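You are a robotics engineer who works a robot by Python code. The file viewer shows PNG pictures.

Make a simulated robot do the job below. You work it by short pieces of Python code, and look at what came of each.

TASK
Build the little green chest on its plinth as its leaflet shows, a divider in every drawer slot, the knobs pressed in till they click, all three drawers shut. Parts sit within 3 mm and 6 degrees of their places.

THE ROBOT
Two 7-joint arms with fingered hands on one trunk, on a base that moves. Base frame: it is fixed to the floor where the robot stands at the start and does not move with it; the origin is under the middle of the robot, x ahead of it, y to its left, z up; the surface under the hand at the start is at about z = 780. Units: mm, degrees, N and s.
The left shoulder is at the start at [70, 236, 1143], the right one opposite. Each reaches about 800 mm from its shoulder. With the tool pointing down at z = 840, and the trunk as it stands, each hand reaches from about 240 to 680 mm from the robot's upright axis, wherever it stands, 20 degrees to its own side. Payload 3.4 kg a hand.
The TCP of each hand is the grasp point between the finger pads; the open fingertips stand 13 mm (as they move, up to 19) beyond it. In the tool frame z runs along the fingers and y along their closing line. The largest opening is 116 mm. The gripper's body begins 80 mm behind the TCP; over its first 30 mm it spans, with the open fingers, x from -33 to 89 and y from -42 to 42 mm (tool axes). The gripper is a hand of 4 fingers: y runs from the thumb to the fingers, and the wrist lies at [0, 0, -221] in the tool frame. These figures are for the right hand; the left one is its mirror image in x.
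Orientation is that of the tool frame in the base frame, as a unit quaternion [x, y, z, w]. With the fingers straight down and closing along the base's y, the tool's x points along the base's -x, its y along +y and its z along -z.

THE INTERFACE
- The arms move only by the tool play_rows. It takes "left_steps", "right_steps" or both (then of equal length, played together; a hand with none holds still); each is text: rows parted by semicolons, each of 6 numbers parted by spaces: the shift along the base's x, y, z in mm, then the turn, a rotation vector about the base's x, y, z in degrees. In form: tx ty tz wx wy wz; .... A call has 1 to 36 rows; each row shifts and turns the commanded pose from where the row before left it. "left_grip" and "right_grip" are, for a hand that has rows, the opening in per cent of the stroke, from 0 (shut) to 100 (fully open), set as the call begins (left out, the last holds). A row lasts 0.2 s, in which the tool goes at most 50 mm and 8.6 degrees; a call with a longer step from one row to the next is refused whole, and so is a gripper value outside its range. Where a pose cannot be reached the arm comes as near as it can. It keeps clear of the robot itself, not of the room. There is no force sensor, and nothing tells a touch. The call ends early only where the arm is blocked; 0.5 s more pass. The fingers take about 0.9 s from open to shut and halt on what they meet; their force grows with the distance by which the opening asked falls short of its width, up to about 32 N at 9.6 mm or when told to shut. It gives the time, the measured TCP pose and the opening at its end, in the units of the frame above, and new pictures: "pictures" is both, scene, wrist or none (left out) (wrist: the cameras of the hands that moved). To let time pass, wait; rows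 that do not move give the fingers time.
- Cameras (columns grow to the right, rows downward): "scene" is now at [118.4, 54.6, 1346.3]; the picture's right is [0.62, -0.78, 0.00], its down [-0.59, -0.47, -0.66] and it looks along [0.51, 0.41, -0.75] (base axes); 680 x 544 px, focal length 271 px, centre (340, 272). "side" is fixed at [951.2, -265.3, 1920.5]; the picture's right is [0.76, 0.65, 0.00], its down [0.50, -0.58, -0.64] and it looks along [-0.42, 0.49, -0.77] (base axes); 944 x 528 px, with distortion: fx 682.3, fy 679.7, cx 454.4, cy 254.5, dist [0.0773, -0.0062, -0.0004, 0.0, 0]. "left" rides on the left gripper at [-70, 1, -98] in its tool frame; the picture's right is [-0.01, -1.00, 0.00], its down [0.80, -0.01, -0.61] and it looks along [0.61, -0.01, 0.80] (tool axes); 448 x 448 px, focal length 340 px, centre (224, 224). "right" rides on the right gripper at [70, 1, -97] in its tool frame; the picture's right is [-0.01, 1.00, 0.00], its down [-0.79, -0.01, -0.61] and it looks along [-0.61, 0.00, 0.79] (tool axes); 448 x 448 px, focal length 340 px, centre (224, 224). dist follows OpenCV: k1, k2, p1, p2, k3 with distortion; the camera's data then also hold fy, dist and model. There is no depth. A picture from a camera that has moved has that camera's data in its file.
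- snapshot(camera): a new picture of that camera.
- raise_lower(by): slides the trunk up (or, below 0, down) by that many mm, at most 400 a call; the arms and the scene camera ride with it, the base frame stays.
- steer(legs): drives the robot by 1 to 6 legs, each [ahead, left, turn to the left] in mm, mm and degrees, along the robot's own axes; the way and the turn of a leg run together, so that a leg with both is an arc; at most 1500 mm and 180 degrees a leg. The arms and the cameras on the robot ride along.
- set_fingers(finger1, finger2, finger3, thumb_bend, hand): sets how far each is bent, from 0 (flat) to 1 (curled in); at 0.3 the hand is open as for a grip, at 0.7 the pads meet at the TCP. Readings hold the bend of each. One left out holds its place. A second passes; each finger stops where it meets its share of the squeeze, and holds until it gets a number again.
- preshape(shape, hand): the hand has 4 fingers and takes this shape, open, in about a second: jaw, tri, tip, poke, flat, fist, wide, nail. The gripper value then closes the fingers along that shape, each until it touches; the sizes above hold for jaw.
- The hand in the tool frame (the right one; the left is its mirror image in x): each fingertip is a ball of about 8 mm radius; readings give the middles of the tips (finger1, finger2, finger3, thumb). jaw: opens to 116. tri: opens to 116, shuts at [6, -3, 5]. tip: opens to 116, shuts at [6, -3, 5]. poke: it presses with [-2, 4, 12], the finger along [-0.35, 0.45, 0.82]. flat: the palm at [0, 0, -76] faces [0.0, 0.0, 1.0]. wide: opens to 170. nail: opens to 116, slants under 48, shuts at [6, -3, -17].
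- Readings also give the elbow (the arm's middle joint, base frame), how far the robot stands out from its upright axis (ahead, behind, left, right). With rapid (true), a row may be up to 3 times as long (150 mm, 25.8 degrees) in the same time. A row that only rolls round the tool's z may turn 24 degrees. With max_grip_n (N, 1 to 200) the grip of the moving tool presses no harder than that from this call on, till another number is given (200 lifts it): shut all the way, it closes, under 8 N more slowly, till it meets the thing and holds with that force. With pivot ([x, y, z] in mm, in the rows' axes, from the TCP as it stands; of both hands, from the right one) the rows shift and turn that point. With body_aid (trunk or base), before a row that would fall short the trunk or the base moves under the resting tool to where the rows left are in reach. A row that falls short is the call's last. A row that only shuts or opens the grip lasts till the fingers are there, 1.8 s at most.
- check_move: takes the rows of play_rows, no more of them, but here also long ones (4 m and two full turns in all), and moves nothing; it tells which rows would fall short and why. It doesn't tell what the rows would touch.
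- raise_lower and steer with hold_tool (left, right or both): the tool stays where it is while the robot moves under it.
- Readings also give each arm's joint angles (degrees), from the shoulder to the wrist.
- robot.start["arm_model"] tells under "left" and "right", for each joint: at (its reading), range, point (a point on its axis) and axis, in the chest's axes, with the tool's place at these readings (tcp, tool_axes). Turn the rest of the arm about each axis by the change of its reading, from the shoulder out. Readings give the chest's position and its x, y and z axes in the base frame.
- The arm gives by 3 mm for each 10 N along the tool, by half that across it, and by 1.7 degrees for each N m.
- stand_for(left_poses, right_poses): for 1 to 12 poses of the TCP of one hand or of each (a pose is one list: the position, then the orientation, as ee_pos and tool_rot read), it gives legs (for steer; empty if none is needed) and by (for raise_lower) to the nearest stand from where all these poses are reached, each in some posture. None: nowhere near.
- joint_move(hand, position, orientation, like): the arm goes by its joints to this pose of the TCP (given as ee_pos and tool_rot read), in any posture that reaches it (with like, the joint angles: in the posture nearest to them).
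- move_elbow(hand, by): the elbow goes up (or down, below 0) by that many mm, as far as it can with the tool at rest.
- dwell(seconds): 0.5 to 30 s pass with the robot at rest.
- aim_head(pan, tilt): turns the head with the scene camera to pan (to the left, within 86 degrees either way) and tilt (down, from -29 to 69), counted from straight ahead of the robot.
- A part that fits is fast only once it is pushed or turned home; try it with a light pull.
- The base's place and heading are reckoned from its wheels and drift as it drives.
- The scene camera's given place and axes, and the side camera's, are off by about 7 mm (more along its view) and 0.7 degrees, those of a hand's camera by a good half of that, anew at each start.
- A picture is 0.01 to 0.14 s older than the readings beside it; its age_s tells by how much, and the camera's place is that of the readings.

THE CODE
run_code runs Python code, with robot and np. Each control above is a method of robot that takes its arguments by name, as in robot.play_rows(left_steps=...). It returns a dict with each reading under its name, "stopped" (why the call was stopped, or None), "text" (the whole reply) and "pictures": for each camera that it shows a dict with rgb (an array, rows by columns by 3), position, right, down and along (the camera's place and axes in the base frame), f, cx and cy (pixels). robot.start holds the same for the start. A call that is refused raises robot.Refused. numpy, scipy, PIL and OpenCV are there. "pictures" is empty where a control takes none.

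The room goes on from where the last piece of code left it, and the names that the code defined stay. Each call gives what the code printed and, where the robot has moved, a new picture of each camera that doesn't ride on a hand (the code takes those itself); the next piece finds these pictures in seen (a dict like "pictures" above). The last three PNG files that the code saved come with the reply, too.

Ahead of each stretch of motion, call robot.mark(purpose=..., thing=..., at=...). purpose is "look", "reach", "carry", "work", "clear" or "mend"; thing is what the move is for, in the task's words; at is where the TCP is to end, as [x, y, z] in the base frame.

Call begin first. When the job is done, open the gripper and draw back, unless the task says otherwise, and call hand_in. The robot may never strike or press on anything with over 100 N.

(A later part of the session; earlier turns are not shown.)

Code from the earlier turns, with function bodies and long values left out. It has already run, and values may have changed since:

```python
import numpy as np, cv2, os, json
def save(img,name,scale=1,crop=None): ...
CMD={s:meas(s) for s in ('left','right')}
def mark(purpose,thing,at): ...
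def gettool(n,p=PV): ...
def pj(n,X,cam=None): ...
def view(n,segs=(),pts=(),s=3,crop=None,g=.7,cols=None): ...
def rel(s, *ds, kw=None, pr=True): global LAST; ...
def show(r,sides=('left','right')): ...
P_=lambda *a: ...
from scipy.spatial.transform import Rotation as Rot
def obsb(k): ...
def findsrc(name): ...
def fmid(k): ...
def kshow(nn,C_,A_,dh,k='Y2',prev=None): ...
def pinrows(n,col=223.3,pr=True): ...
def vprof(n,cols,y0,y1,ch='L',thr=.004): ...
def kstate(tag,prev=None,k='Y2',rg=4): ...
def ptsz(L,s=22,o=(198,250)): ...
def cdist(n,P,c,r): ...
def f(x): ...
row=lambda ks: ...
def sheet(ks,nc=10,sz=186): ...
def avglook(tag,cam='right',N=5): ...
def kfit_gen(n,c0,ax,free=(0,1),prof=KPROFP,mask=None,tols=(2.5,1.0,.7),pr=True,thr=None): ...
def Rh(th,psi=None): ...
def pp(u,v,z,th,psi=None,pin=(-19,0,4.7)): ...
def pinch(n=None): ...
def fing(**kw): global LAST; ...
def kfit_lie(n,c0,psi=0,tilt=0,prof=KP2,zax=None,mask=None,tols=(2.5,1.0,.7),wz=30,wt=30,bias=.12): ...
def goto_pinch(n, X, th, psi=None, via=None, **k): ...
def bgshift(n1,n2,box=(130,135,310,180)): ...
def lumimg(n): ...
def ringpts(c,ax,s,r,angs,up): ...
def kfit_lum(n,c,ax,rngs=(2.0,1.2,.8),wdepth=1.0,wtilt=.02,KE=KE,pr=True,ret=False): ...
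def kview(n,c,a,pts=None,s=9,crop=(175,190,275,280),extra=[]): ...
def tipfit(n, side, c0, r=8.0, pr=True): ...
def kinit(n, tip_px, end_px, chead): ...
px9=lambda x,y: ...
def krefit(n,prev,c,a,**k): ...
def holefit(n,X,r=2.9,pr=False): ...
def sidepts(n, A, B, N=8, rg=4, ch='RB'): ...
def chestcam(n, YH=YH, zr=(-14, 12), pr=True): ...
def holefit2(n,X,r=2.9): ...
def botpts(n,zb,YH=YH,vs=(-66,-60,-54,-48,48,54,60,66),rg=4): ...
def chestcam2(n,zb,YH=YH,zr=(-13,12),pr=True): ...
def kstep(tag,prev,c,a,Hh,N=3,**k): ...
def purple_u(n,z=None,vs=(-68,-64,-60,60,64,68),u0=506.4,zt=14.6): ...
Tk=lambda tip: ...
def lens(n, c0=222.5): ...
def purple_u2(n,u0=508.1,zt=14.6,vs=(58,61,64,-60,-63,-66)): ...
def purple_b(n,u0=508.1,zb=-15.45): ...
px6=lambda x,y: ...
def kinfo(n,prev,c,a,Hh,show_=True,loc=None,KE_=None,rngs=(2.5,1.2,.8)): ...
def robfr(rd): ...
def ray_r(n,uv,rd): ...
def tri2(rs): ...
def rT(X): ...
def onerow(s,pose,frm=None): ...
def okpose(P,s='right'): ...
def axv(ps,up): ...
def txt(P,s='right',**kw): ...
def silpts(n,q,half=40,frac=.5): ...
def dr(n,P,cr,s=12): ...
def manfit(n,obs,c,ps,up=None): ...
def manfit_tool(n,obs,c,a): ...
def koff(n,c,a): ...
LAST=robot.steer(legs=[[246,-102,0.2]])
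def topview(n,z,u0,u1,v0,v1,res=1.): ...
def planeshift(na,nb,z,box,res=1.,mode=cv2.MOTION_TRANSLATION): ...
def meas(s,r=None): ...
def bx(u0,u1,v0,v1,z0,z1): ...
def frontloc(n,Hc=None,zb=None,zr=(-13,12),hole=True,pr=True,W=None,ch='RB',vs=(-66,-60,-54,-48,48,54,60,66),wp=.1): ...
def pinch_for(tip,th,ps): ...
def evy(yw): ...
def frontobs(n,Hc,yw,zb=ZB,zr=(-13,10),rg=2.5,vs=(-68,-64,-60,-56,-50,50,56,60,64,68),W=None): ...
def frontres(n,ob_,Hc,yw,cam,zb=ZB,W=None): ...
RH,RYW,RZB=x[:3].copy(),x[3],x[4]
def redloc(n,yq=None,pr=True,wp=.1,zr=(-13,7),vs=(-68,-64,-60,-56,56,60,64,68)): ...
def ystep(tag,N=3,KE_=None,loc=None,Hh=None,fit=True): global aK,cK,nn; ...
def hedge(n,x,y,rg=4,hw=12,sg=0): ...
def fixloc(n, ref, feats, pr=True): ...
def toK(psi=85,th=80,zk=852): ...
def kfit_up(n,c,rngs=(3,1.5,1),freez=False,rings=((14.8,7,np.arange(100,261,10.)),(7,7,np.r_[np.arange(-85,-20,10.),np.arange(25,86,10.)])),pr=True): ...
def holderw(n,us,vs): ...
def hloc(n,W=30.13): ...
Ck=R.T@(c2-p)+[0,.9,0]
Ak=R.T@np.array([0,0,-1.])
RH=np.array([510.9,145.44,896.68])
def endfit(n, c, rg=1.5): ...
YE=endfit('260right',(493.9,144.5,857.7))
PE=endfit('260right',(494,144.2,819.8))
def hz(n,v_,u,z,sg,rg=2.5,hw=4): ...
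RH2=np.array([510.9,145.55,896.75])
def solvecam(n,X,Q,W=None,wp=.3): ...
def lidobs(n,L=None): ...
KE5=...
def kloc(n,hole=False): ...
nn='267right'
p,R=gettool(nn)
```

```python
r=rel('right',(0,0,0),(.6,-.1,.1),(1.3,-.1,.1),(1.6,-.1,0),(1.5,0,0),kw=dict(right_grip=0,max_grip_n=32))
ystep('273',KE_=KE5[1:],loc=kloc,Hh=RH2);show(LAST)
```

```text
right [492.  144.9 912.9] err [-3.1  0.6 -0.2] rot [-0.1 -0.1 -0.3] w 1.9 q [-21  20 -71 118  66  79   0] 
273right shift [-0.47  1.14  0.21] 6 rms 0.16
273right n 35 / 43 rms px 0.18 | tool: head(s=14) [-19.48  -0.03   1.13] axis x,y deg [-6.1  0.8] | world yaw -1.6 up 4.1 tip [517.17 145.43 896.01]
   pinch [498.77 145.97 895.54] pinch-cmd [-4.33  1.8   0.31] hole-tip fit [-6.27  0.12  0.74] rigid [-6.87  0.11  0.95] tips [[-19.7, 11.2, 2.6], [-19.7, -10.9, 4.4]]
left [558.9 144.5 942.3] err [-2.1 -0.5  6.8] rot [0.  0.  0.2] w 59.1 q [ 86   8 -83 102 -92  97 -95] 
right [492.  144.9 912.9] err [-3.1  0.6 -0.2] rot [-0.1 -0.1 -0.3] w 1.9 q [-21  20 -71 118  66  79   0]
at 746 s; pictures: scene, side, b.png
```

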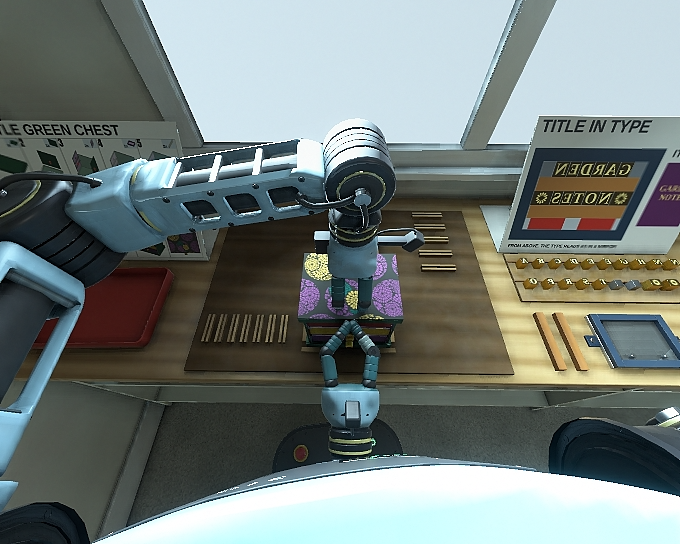

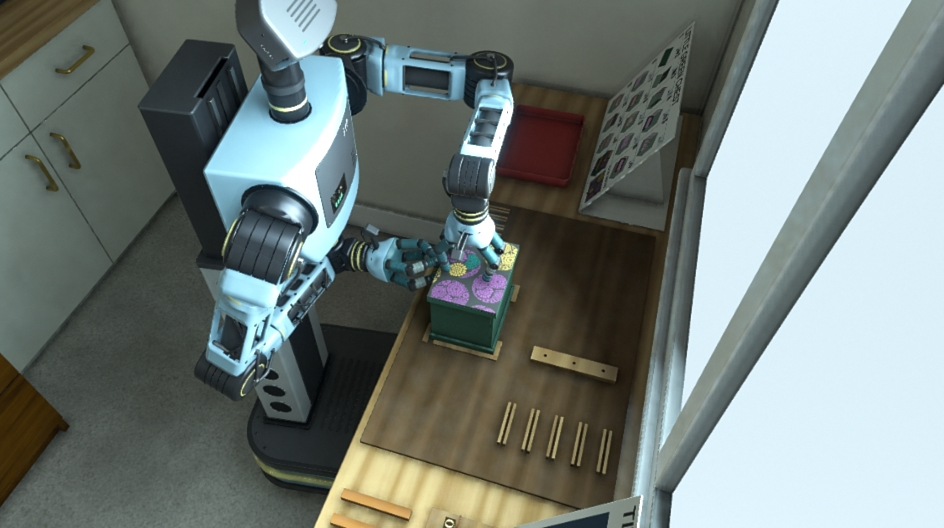

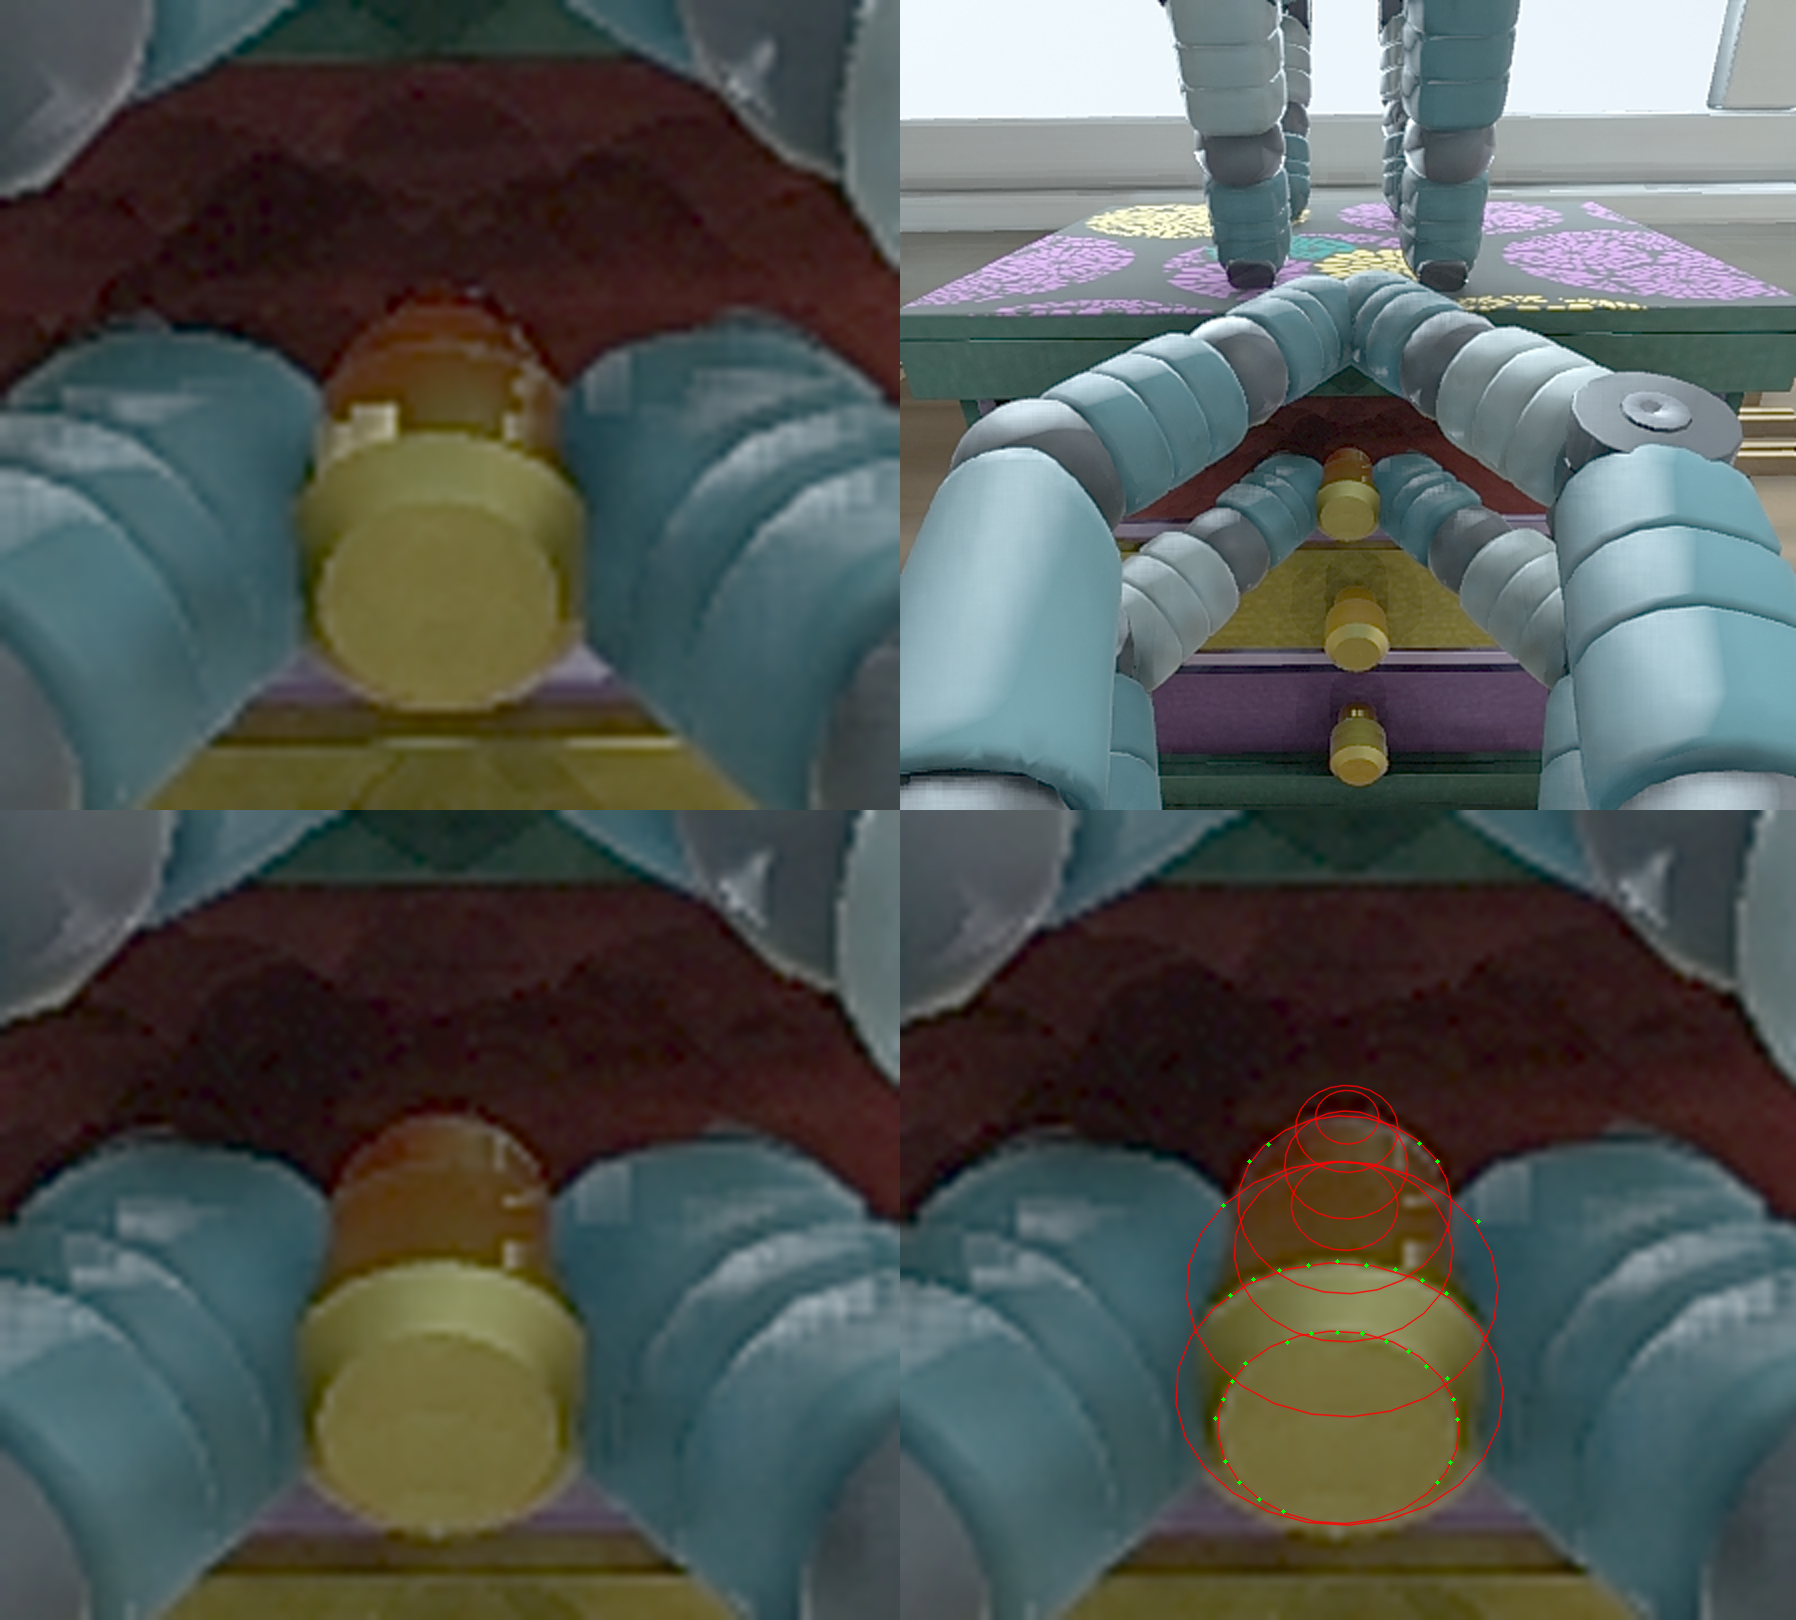

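```python
mark('work','red drawer knob: press in till it clicks',P_(498.6,144,914.2))
rel('right',(1.2,-.15,.7),(1.2,-.15,.4),(1.1,0,0))
ystep('274',KE_=KE5[1:],loc=kloc,Hh=RH2)
```

```text
right [492.1 145.  914.3] err [-6.5  1.1  0.1] rot [-0.2  0.   0.1] w 1.9 q [-21  20 -71 118  67  79  -1] 
274right shift [-0.15  0.48  0.16] 6 rms 0.35
274right n 29 / 43 rms px 0.25 | tool: head(s=14) [-16.1   -0.    -2.98] axis x,y deg [-11.1  -0.4] | world yaw -0.4 up -1.1 tip [513.54 145.53 897.66]
   pinch [499.71 145.56 896.57] pinch-cmd [-6.89  1.68  0.24] hole-tip fit [-2.64  0.02 -0.91] rigid [-7.81  0.54 -0.04] tips [[-19.7, 11.2, 2.6], [-19.7, -10.9, 4.4]]
at 747 s; pictures: scene, side, b.png
```

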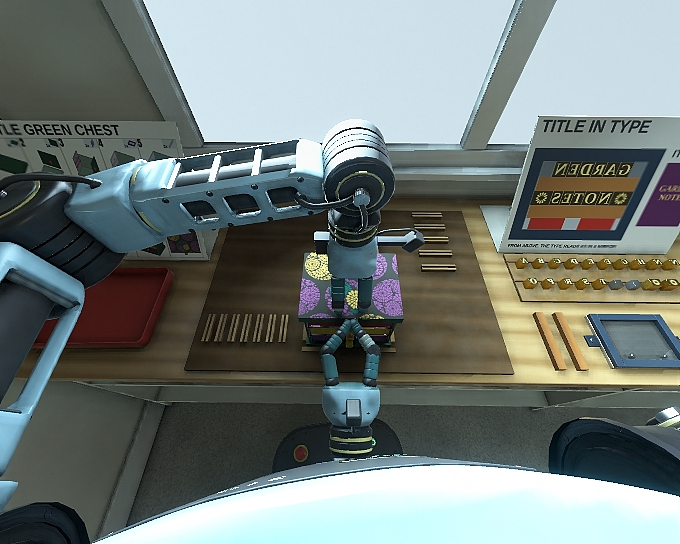

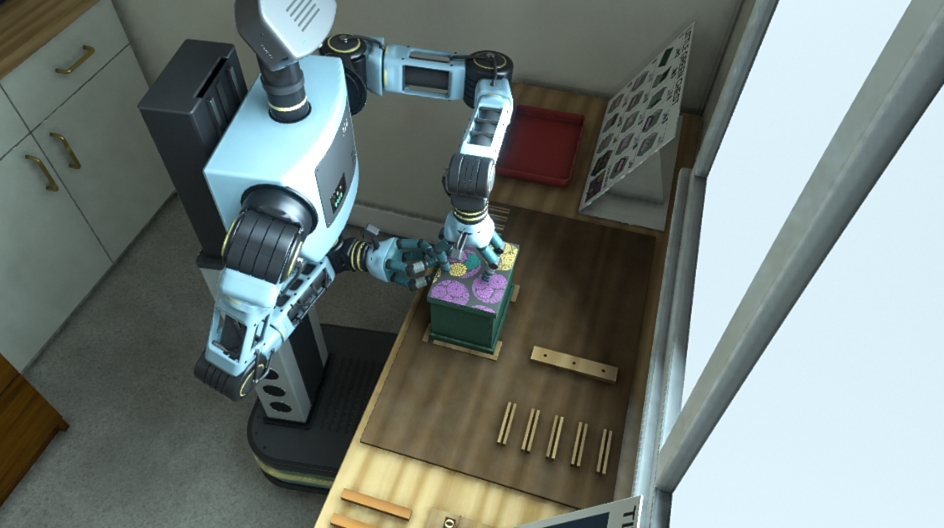

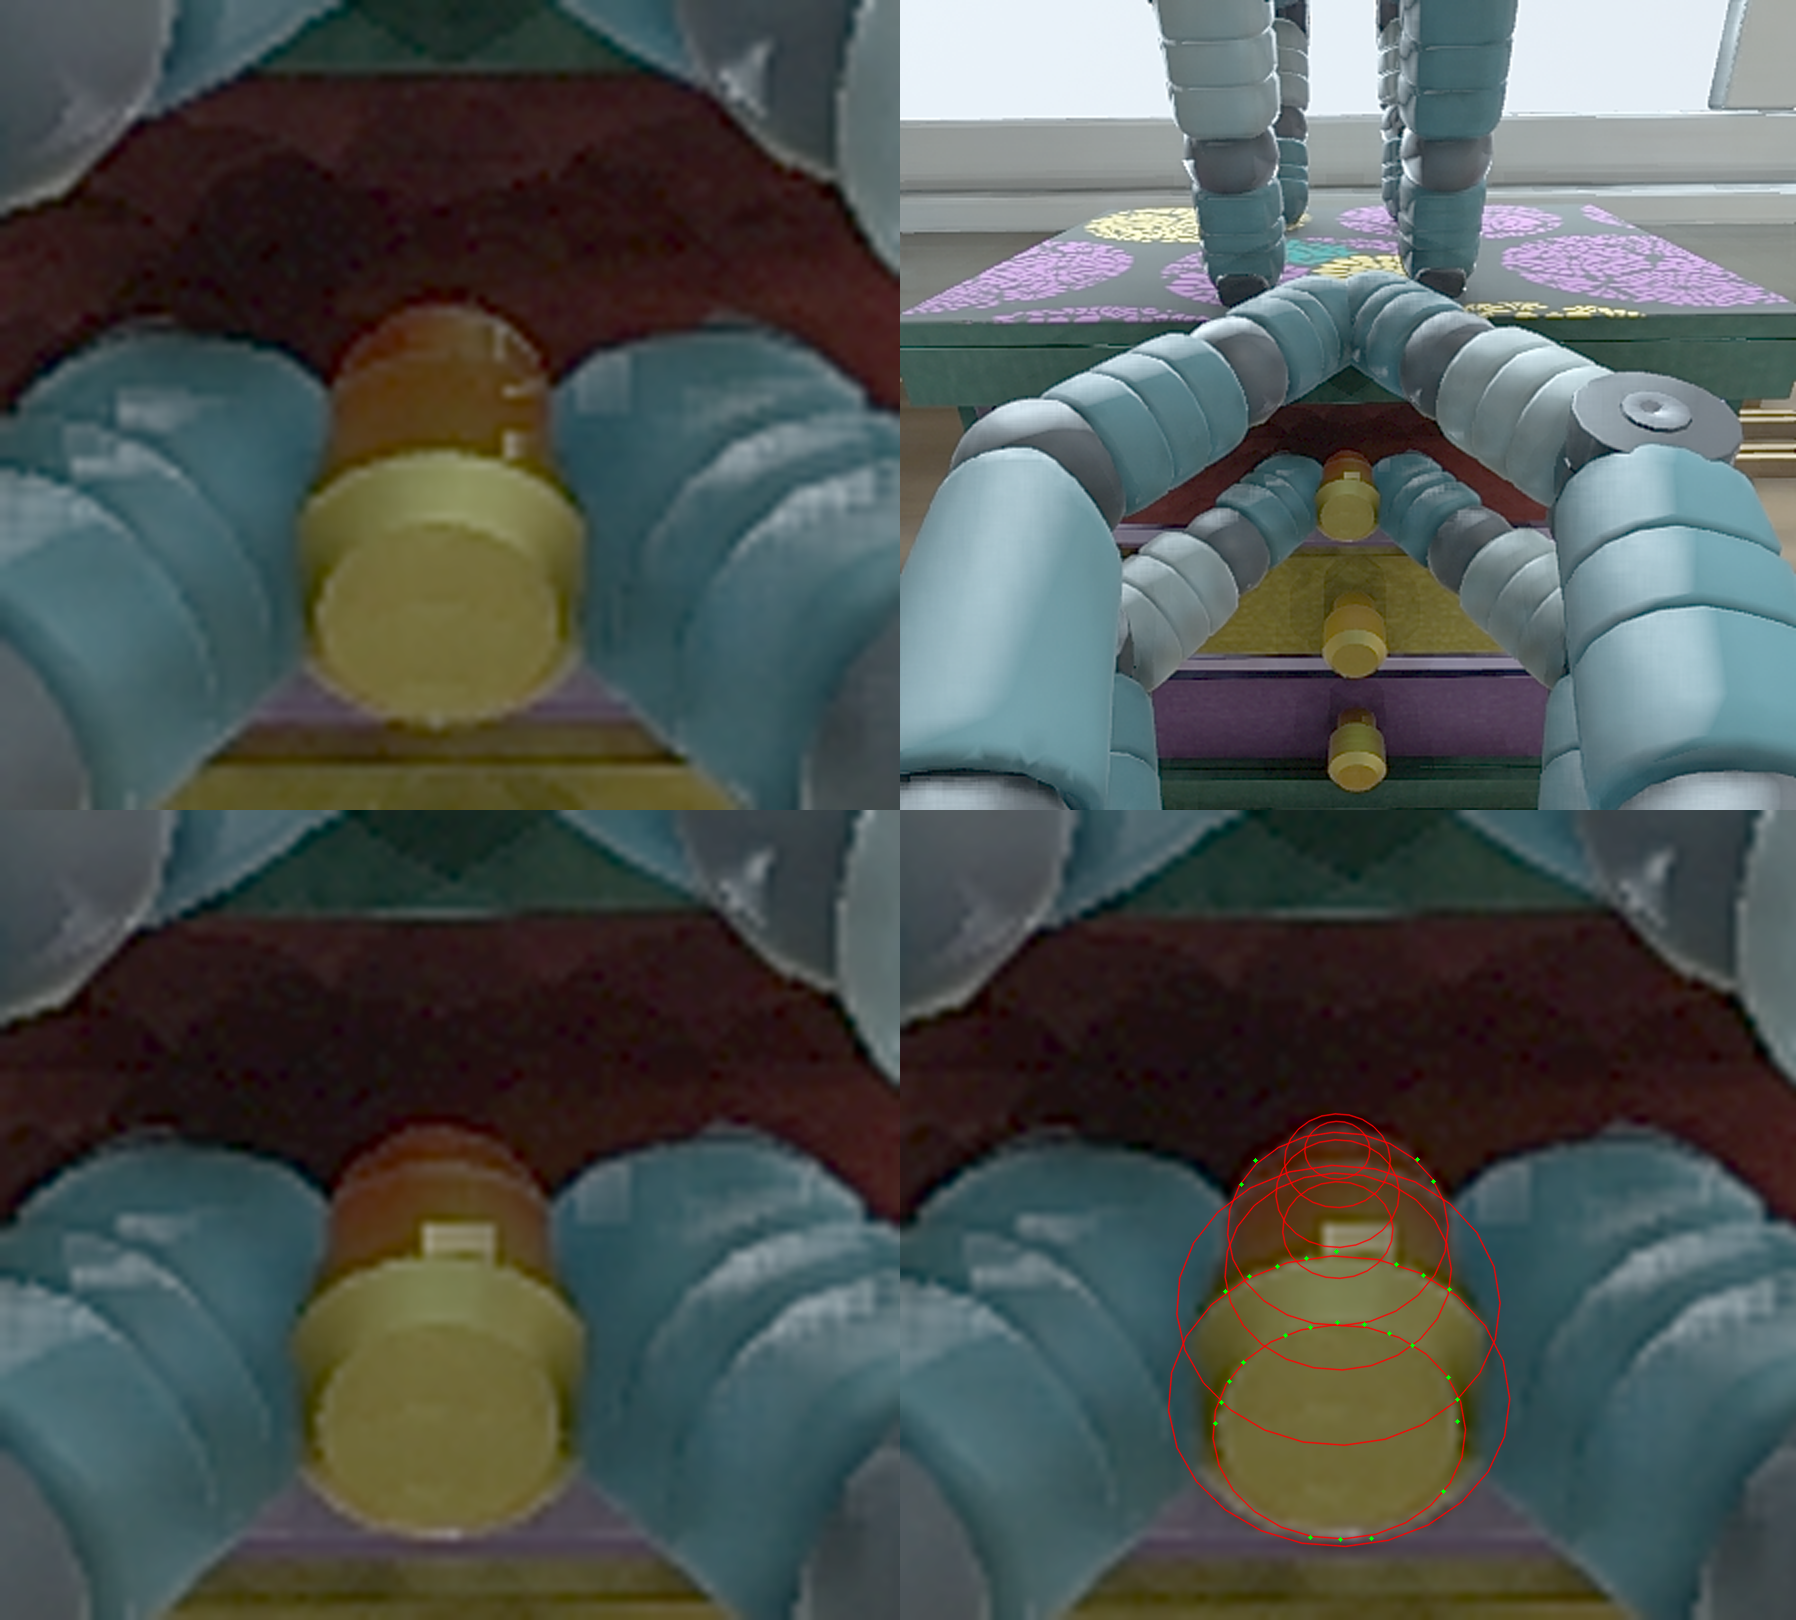

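```python
rel('right',(1.3,0,0),(1.2,0,0))
ystep('275',KE_=KE5[1:],loc=kloc,Hh=RH2)
```

```text
right [494.7 144.  914.3] err [-6.4  0.   0.1] rot [-0.1 -0.1 -0.1] w 2.0 q [-21  20 -70 118  67  78  -1] 
275right shift [-0.29  1.05  0.22] 6 rms 0.29
275right n 28 / 43 rms px 0.25 | tool: head(s=14) [-15.32   0.01  -3.6 ] axis x,y deg [-12.5  -0.3] | world yaw -0.3 up -2.3 tip [515.36 145.44 898.28]
   pinch [502.31 145.46 897.03] pinch-cmd [-6.79  1.59  0.7 ] hole-tip fit [-4.46  0.11 -1.53] rigid [-10.41   0.58  -0.56] tips [[-19.7, 11.2, 2.6], [-19.7, -10.9, 4.4]]
at 748 s; pictures: scene, side, b.png
```

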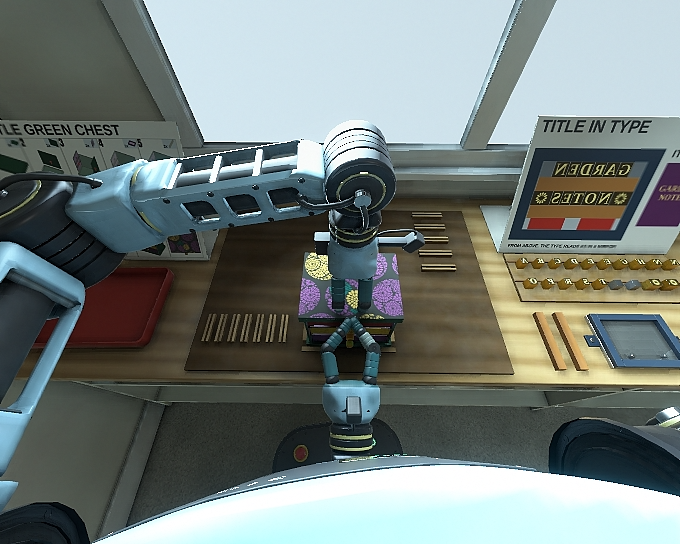

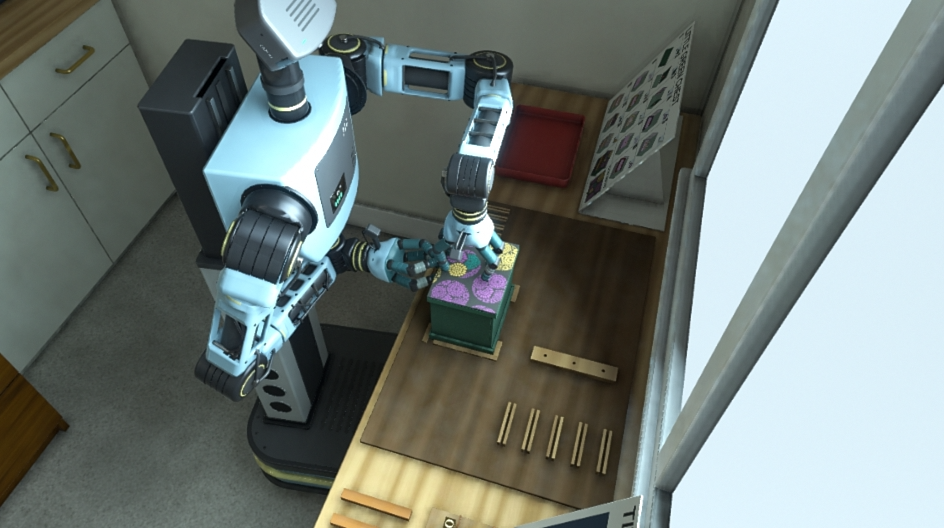

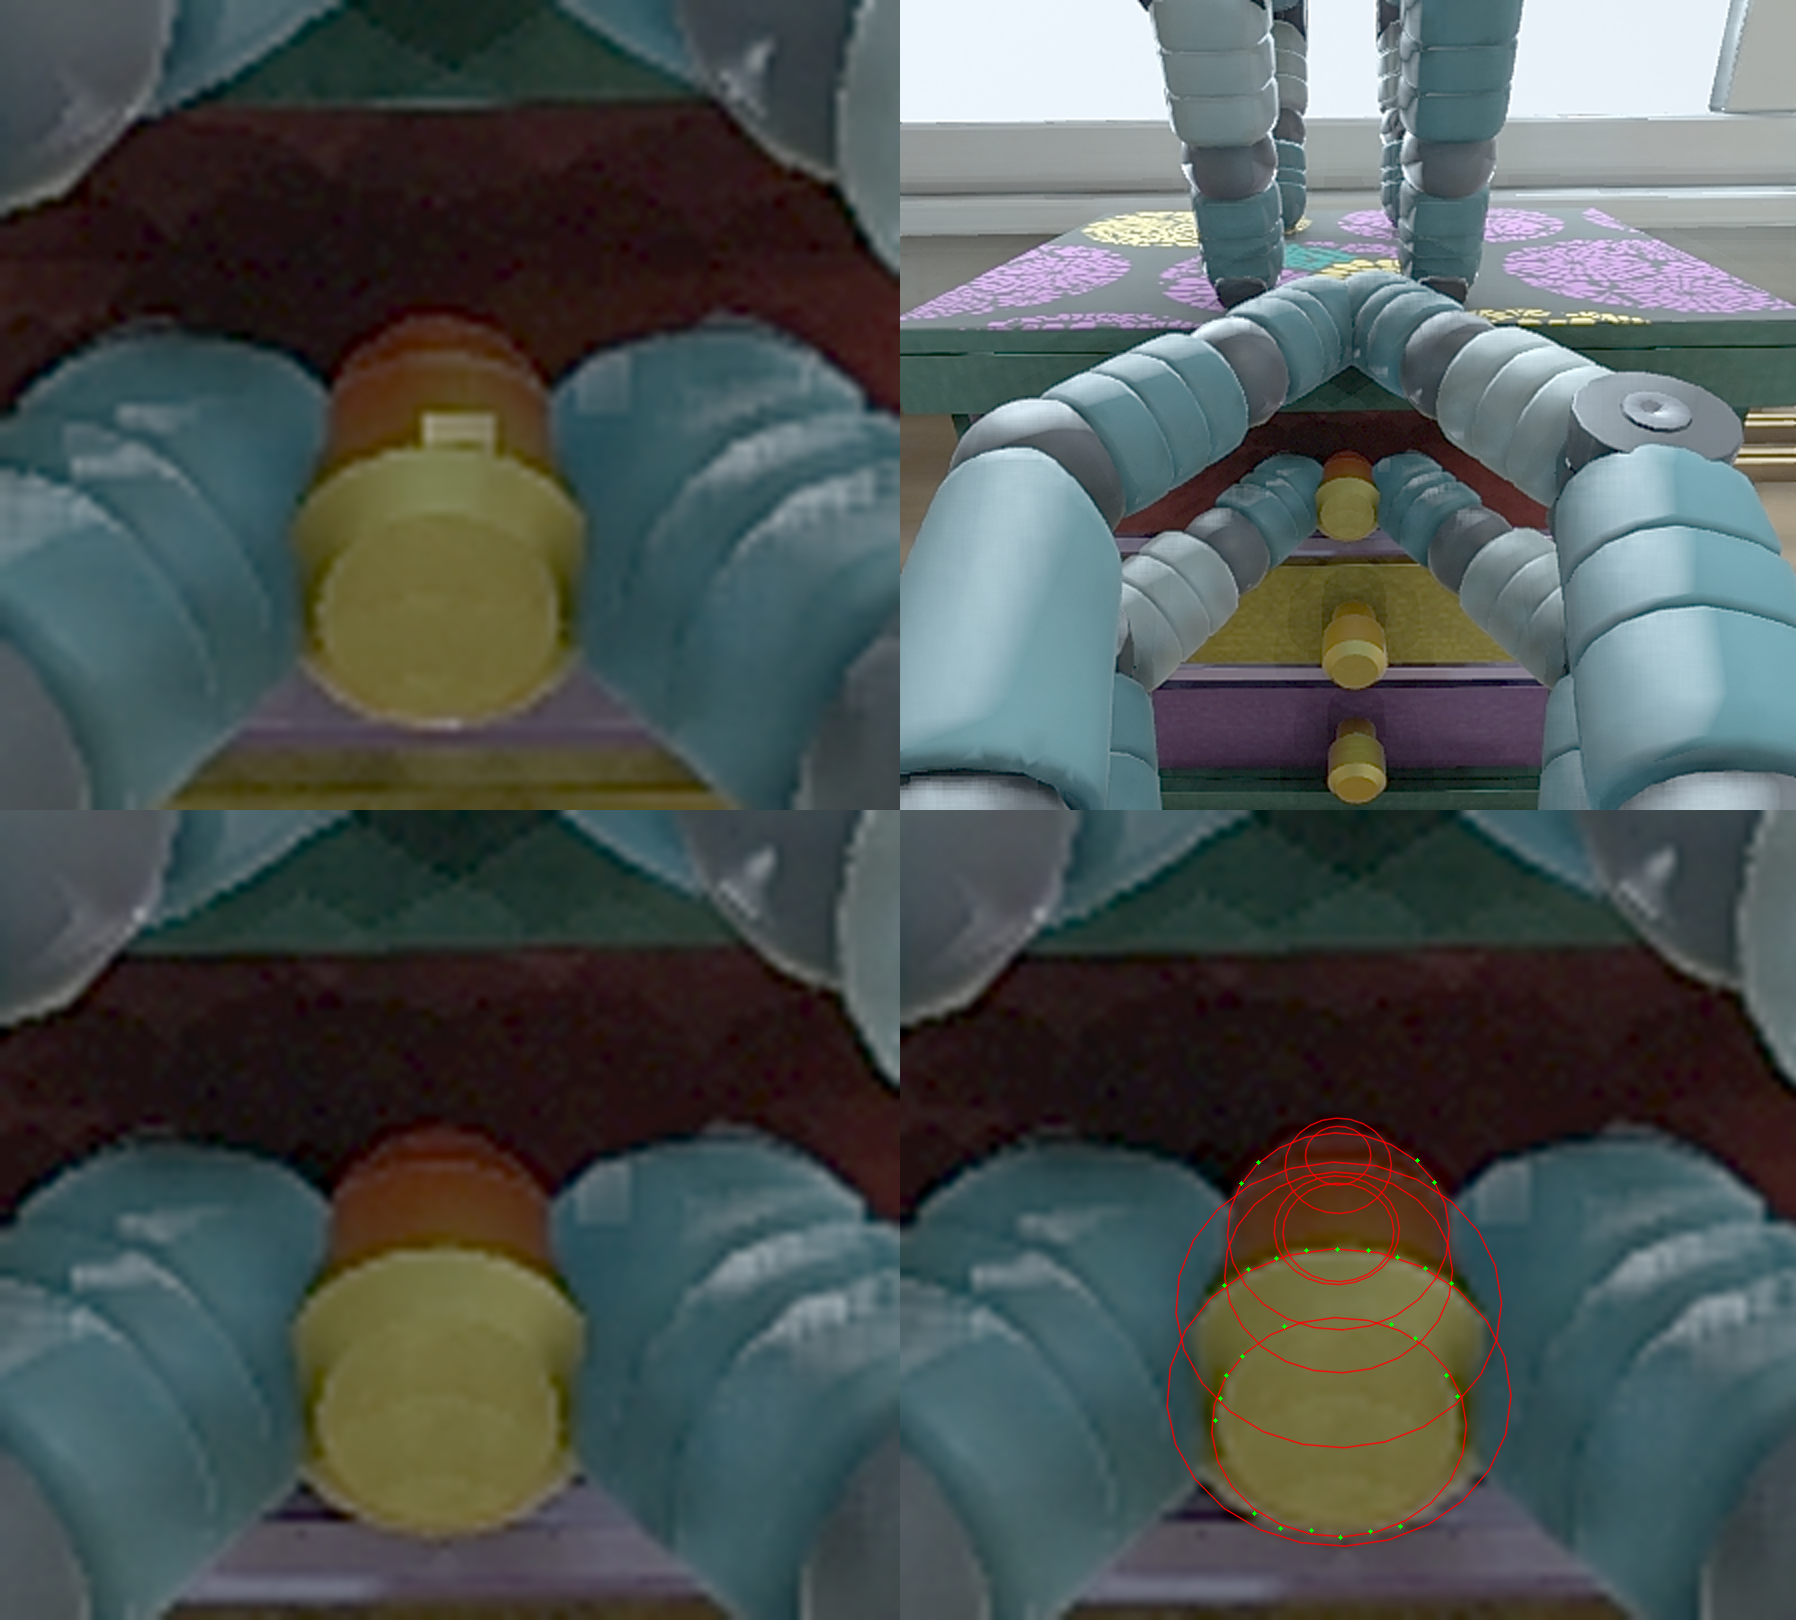

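```python
print(YE,PE)
for n in ['273right','274right','275right']:
    for u in (490,492,494,496):
        try:
            c=endfit(n,P_(u,145.5,896.75+ (0 if u==494 else 0)))
            print(n,u,c.round(2))
        except Exception as e: print(n,u,e)
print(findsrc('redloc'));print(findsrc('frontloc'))
```

```text
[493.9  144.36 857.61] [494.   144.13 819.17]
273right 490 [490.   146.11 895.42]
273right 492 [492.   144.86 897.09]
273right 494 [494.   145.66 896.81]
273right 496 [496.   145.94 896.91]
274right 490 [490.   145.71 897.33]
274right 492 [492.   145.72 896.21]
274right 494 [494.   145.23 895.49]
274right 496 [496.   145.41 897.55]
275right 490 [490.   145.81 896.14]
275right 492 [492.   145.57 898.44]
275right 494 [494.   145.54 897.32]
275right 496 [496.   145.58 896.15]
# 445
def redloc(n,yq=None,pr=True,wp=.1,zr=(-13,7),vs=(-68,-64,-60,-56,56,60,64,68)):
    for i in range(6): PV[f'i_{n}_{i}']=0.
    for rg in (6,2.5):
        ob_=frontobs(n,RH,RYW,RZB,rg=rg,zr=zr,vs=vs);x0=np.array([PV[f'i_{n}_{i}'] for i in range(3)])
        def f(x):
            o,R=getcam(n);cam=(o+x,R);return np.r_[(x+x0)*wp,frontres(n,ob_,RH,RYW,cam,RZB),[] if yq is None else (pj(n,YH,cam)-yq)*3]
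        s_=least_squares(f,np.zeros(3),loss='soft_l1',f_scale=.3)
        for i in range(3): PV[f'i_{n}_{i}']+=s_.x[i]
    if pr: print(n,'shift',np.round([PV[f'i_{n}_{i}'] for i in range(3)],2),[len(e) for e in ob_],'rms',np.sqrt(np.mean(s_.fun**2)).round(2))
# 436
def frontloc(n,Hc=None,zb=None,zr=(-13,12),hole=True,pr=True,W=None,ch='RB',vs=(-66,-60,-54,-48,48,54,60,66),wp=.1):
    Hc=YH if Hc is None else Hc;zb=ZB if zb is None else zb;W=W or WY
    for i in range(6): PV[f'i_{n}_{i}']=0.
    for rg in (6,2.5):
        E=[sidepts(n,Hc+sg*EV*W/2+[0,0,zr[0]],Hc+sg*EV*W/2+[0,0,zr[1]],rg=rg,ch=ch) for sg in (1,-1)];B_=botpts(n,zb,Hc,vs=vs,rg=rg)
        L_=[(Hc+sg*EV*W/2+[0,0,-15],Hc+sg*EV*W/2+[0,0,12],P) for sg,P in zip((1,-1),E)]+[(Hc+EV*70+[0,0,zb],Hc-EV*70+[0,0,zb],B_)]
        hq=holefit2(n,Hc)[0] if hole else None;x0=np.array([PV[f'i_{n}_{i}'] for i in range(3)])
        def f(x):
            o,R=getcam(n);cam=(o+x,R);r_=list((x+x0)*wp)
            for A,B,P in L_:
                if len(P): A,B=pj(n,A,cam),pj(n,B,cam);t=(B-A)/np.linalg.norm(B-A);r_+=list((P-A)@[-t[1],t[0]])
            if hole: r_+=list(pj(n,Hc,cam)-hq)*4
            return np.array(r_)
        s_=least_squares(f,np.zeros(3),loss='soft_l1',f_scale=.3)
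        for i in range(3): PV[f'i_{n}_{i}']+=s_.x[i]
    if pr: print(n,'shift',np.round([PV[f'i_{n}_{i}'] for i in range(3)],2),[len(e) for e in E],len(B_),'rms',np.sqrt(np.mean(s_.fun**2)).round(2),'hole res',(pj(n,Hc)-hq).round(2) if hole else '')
at 748 s; pictures: none, as the robot has not moved
```

```python
mark('work','red drawer knob: check with a light pull',P_(490.8,144,913.8))
rel('right',(-3.5,.2,-.2),(-3.5,.2,-.2),(-3.3,0,0))
ystep('276',KE_=KE5[1:],loc=kloc,Hh=RH2)
for n in ['275right','276right']:
    for u in (489,490,491,492,493,494,495):
        try:
            z0=896.9+(0)
            c=endfit(n,P_(u,145.5,z0));print(n,u,c.round(2))
        except Exception as e: print(n,u,e)
```

```text
right [490.5 144.8 913.6] err [-0.4  0.4 -0.2] rot [-0.1 -0.3 -0.3] w 2.1 q [-22  20 -71 118  66  79   0] 
276right shift [-0.54  1.44 -0.03] 6 rms 0.24
276right n 36 / 43 rms px 0.25 | tool: head(s=14) [-15.21   0.06  -3.18] axis x,y deg [-10.9   0.3] | world yaw -1.0 up -0.4 tip [511.24 145.24 898.34]
   pinch [497.79 145.57 896.21] pinch-cmd [-1.01  1.29  0.28] hole-tip fit [-0.34  0.31 -1.59] rigid [-5.89  0.5   0.16] tips [[-19.7, 11.2, 2.6], [-19.7, -10.9, 4.4]]
275right 489 [489.   145.82 896.8 ]
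275right 490 [490.   145.8  896.16]
275right 491 [491.   145.52 895.54]
275right 492 [492.   145.56 898.44]
275right 493 [493.   145.56 897.89]
275right 494 [494.   145.54 897.32]
275right 495 [495.   145.56 896.75]
276right 489 [489.   145.72 896.95]
276right 490 [490.   145.71 896.41]
276right 491 [491.   145.72 895.83]
276right 492 [492.   145.69 895.3 ]
276right 493 [493.   144.71 897.79]
276right 494 [494.   145.05 897.51]
276right 495 [495.   145.55 897.08]
at 750 s; pictures: scene, side, b.png
```

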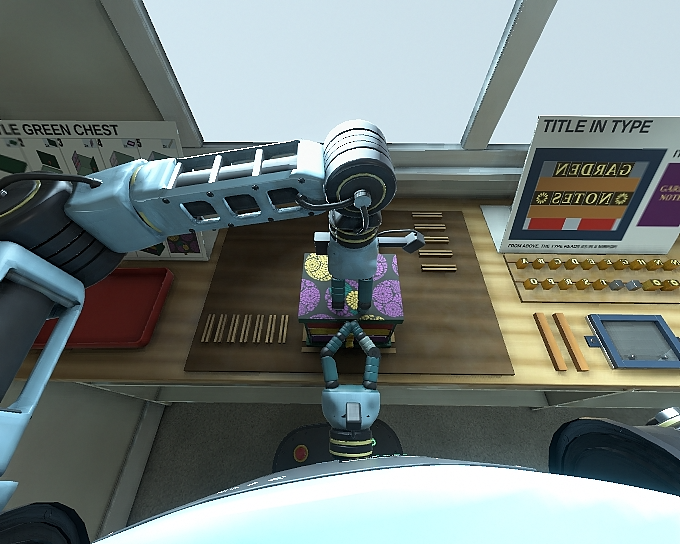

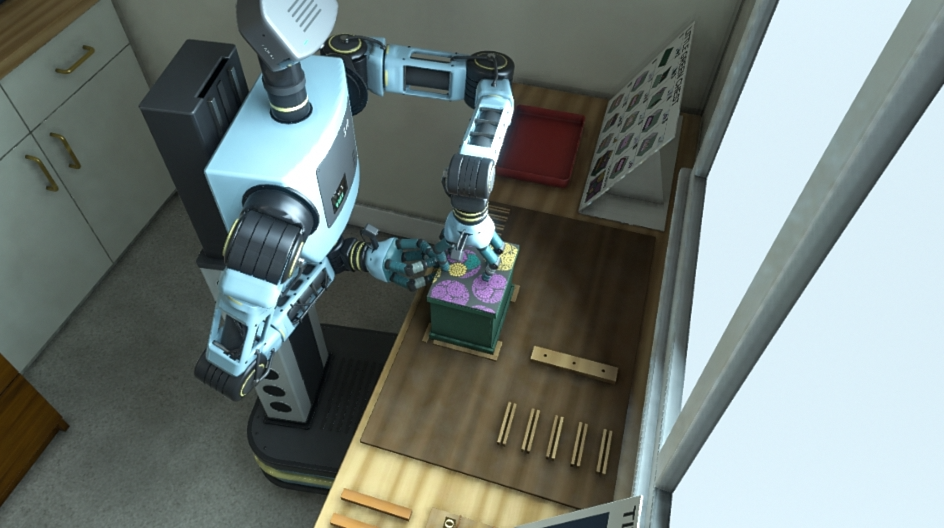

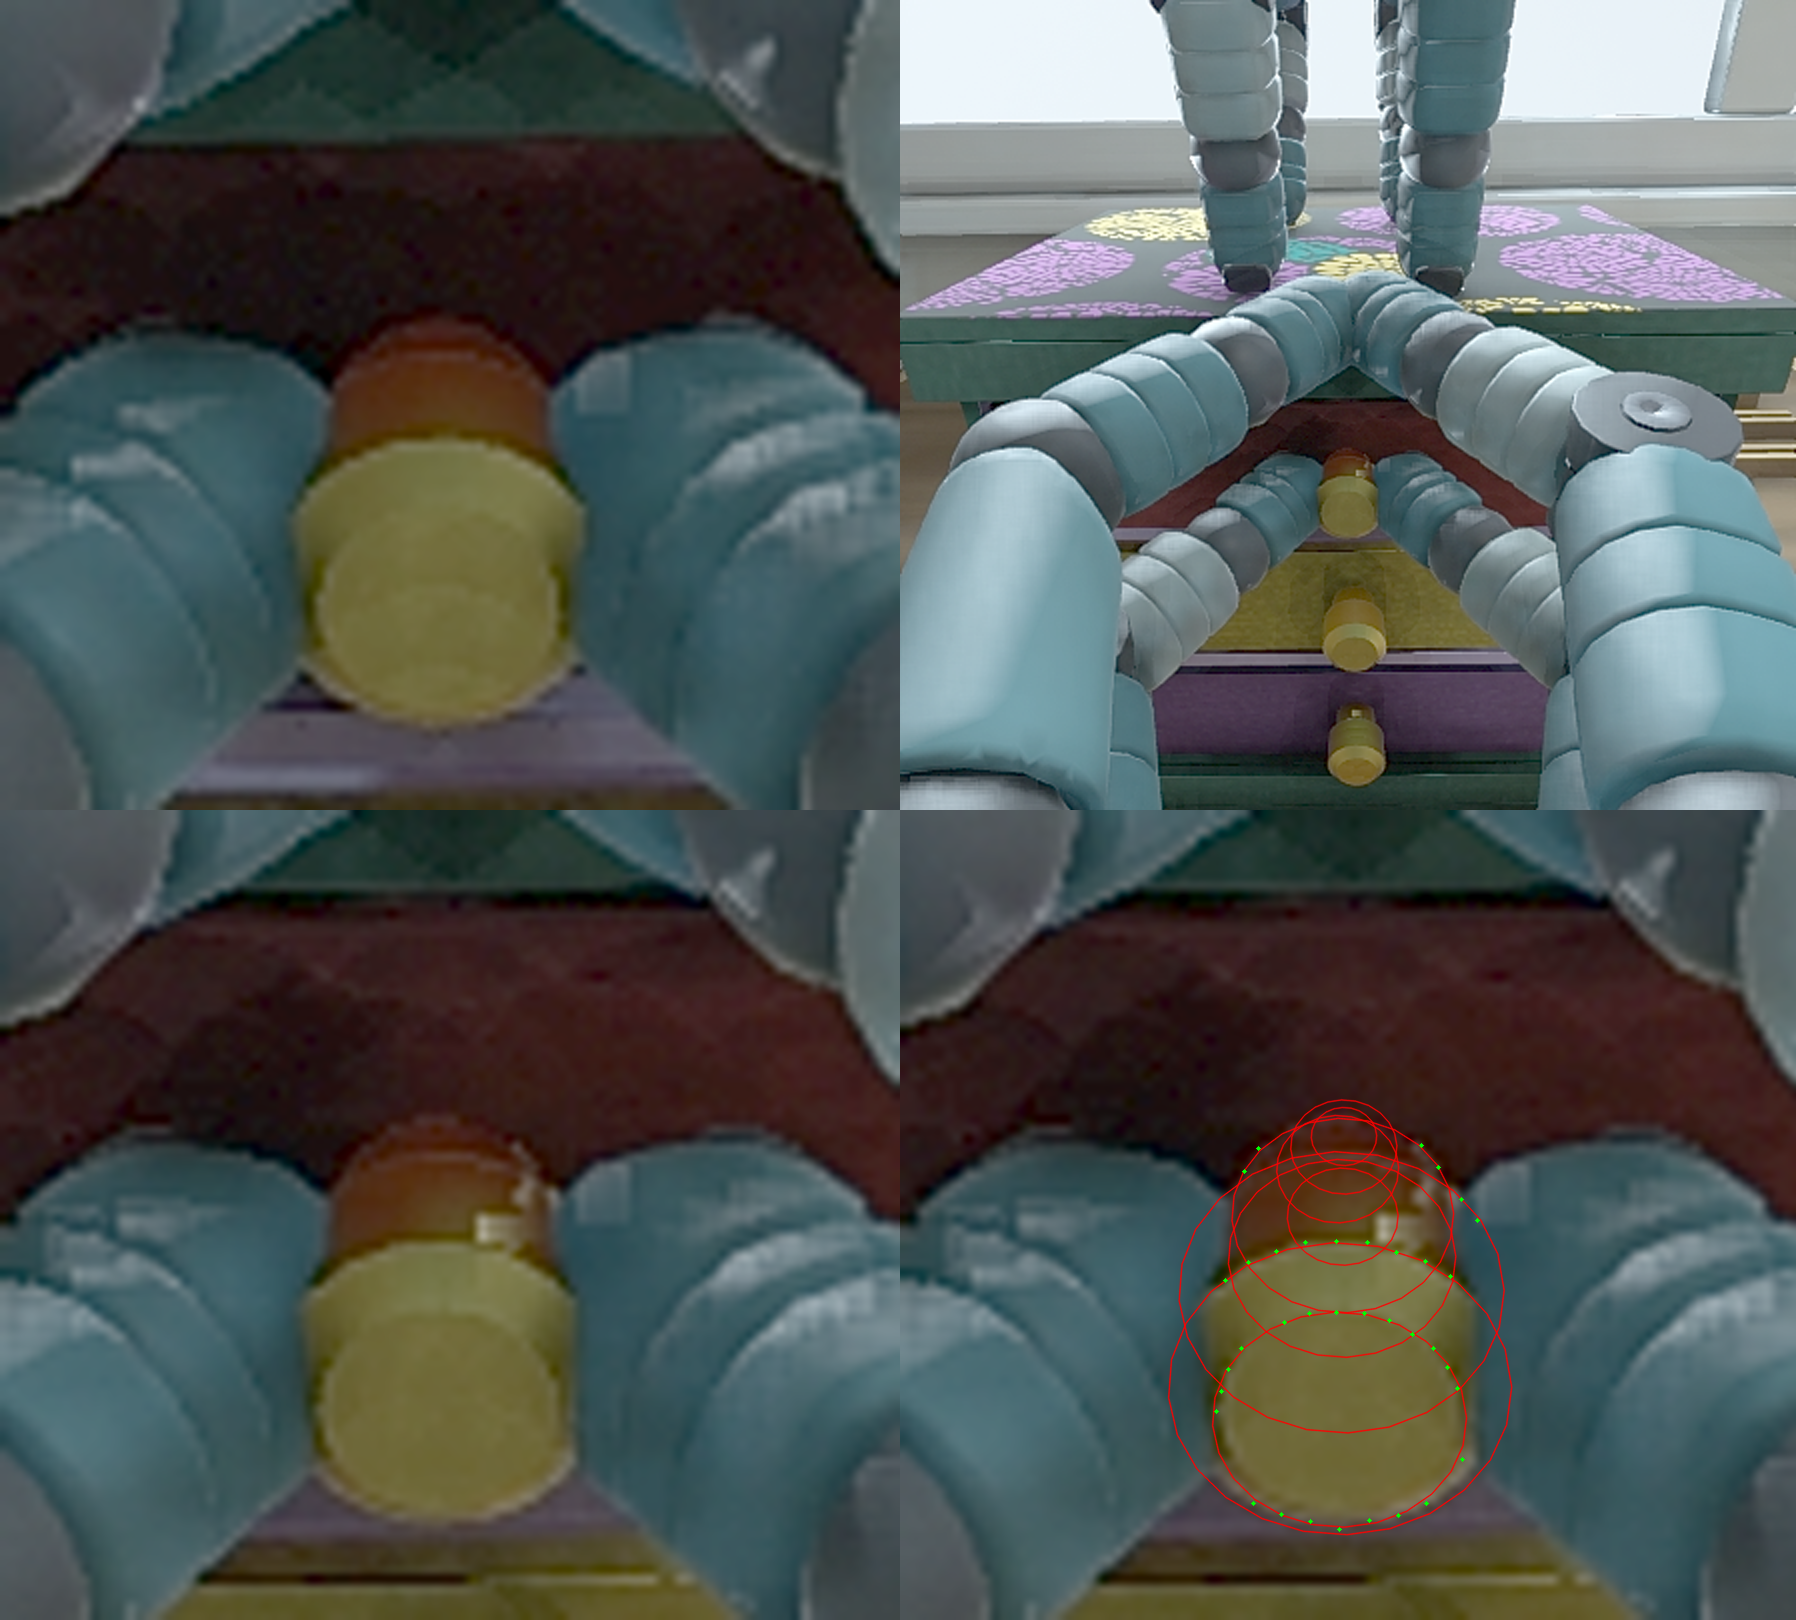

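```python
print(RH,RYW,RZB)
for n in ['272right','273right','274right','275right','276right']:
    try:
        kloc(n)
        # bottom edge of the red front at two columns -> u for the known height
        out=[]
        for dv in (-48,-44,-40,40,44,48):
            P=RH2+[0,dv,RZB];q=pj(n,P)
            out.append(q.round(1))
        print(n,pinch(n).round(2),out[0],out[-1])
    except Exception as e: print(n,e)
save(np.vstack([view(n,s=6,crop=(80,240,380,300),g=.5) for n in ['273right','274right','275right','276right']]),'b.png')
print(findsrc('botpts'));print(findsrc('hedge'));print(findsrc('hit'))
```

```text
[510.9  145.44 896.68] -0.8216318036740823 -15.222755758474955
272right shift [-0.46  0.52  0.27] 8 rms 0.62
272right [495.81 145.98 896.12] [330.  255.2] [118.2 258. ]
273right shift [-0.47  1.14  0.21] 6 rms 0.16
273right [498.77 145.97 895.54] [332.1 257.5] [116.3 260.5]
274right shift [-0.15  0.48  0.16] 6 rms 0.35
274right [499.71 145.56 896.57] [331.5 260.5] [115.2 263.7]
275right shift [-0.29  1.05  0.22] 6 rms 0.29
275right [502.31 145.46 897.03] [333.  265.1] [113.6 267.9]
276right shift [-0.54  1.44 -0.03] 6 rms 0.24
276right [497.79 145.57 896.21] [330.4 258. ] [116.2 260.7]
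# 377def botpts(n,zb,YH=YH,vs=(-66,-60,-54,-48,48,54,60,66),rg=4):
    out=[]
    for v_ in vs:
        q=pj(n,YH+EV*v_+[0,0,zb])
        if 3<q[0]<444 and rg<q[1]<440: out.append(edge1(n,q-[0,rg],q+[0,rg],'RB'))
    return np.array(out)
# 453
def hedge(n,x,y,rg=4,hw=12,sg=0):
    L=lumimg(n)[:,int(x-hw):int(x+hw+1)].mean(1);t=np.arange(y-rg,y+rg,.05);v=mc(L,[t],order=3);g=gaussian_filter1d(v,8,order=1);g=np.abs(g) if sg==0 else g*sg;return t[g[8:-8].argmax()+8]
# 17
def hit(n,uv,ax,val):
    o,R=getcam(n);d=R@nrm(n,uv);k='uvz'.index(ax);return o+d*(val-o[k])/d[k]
at 750 s; pictures: b.png
```

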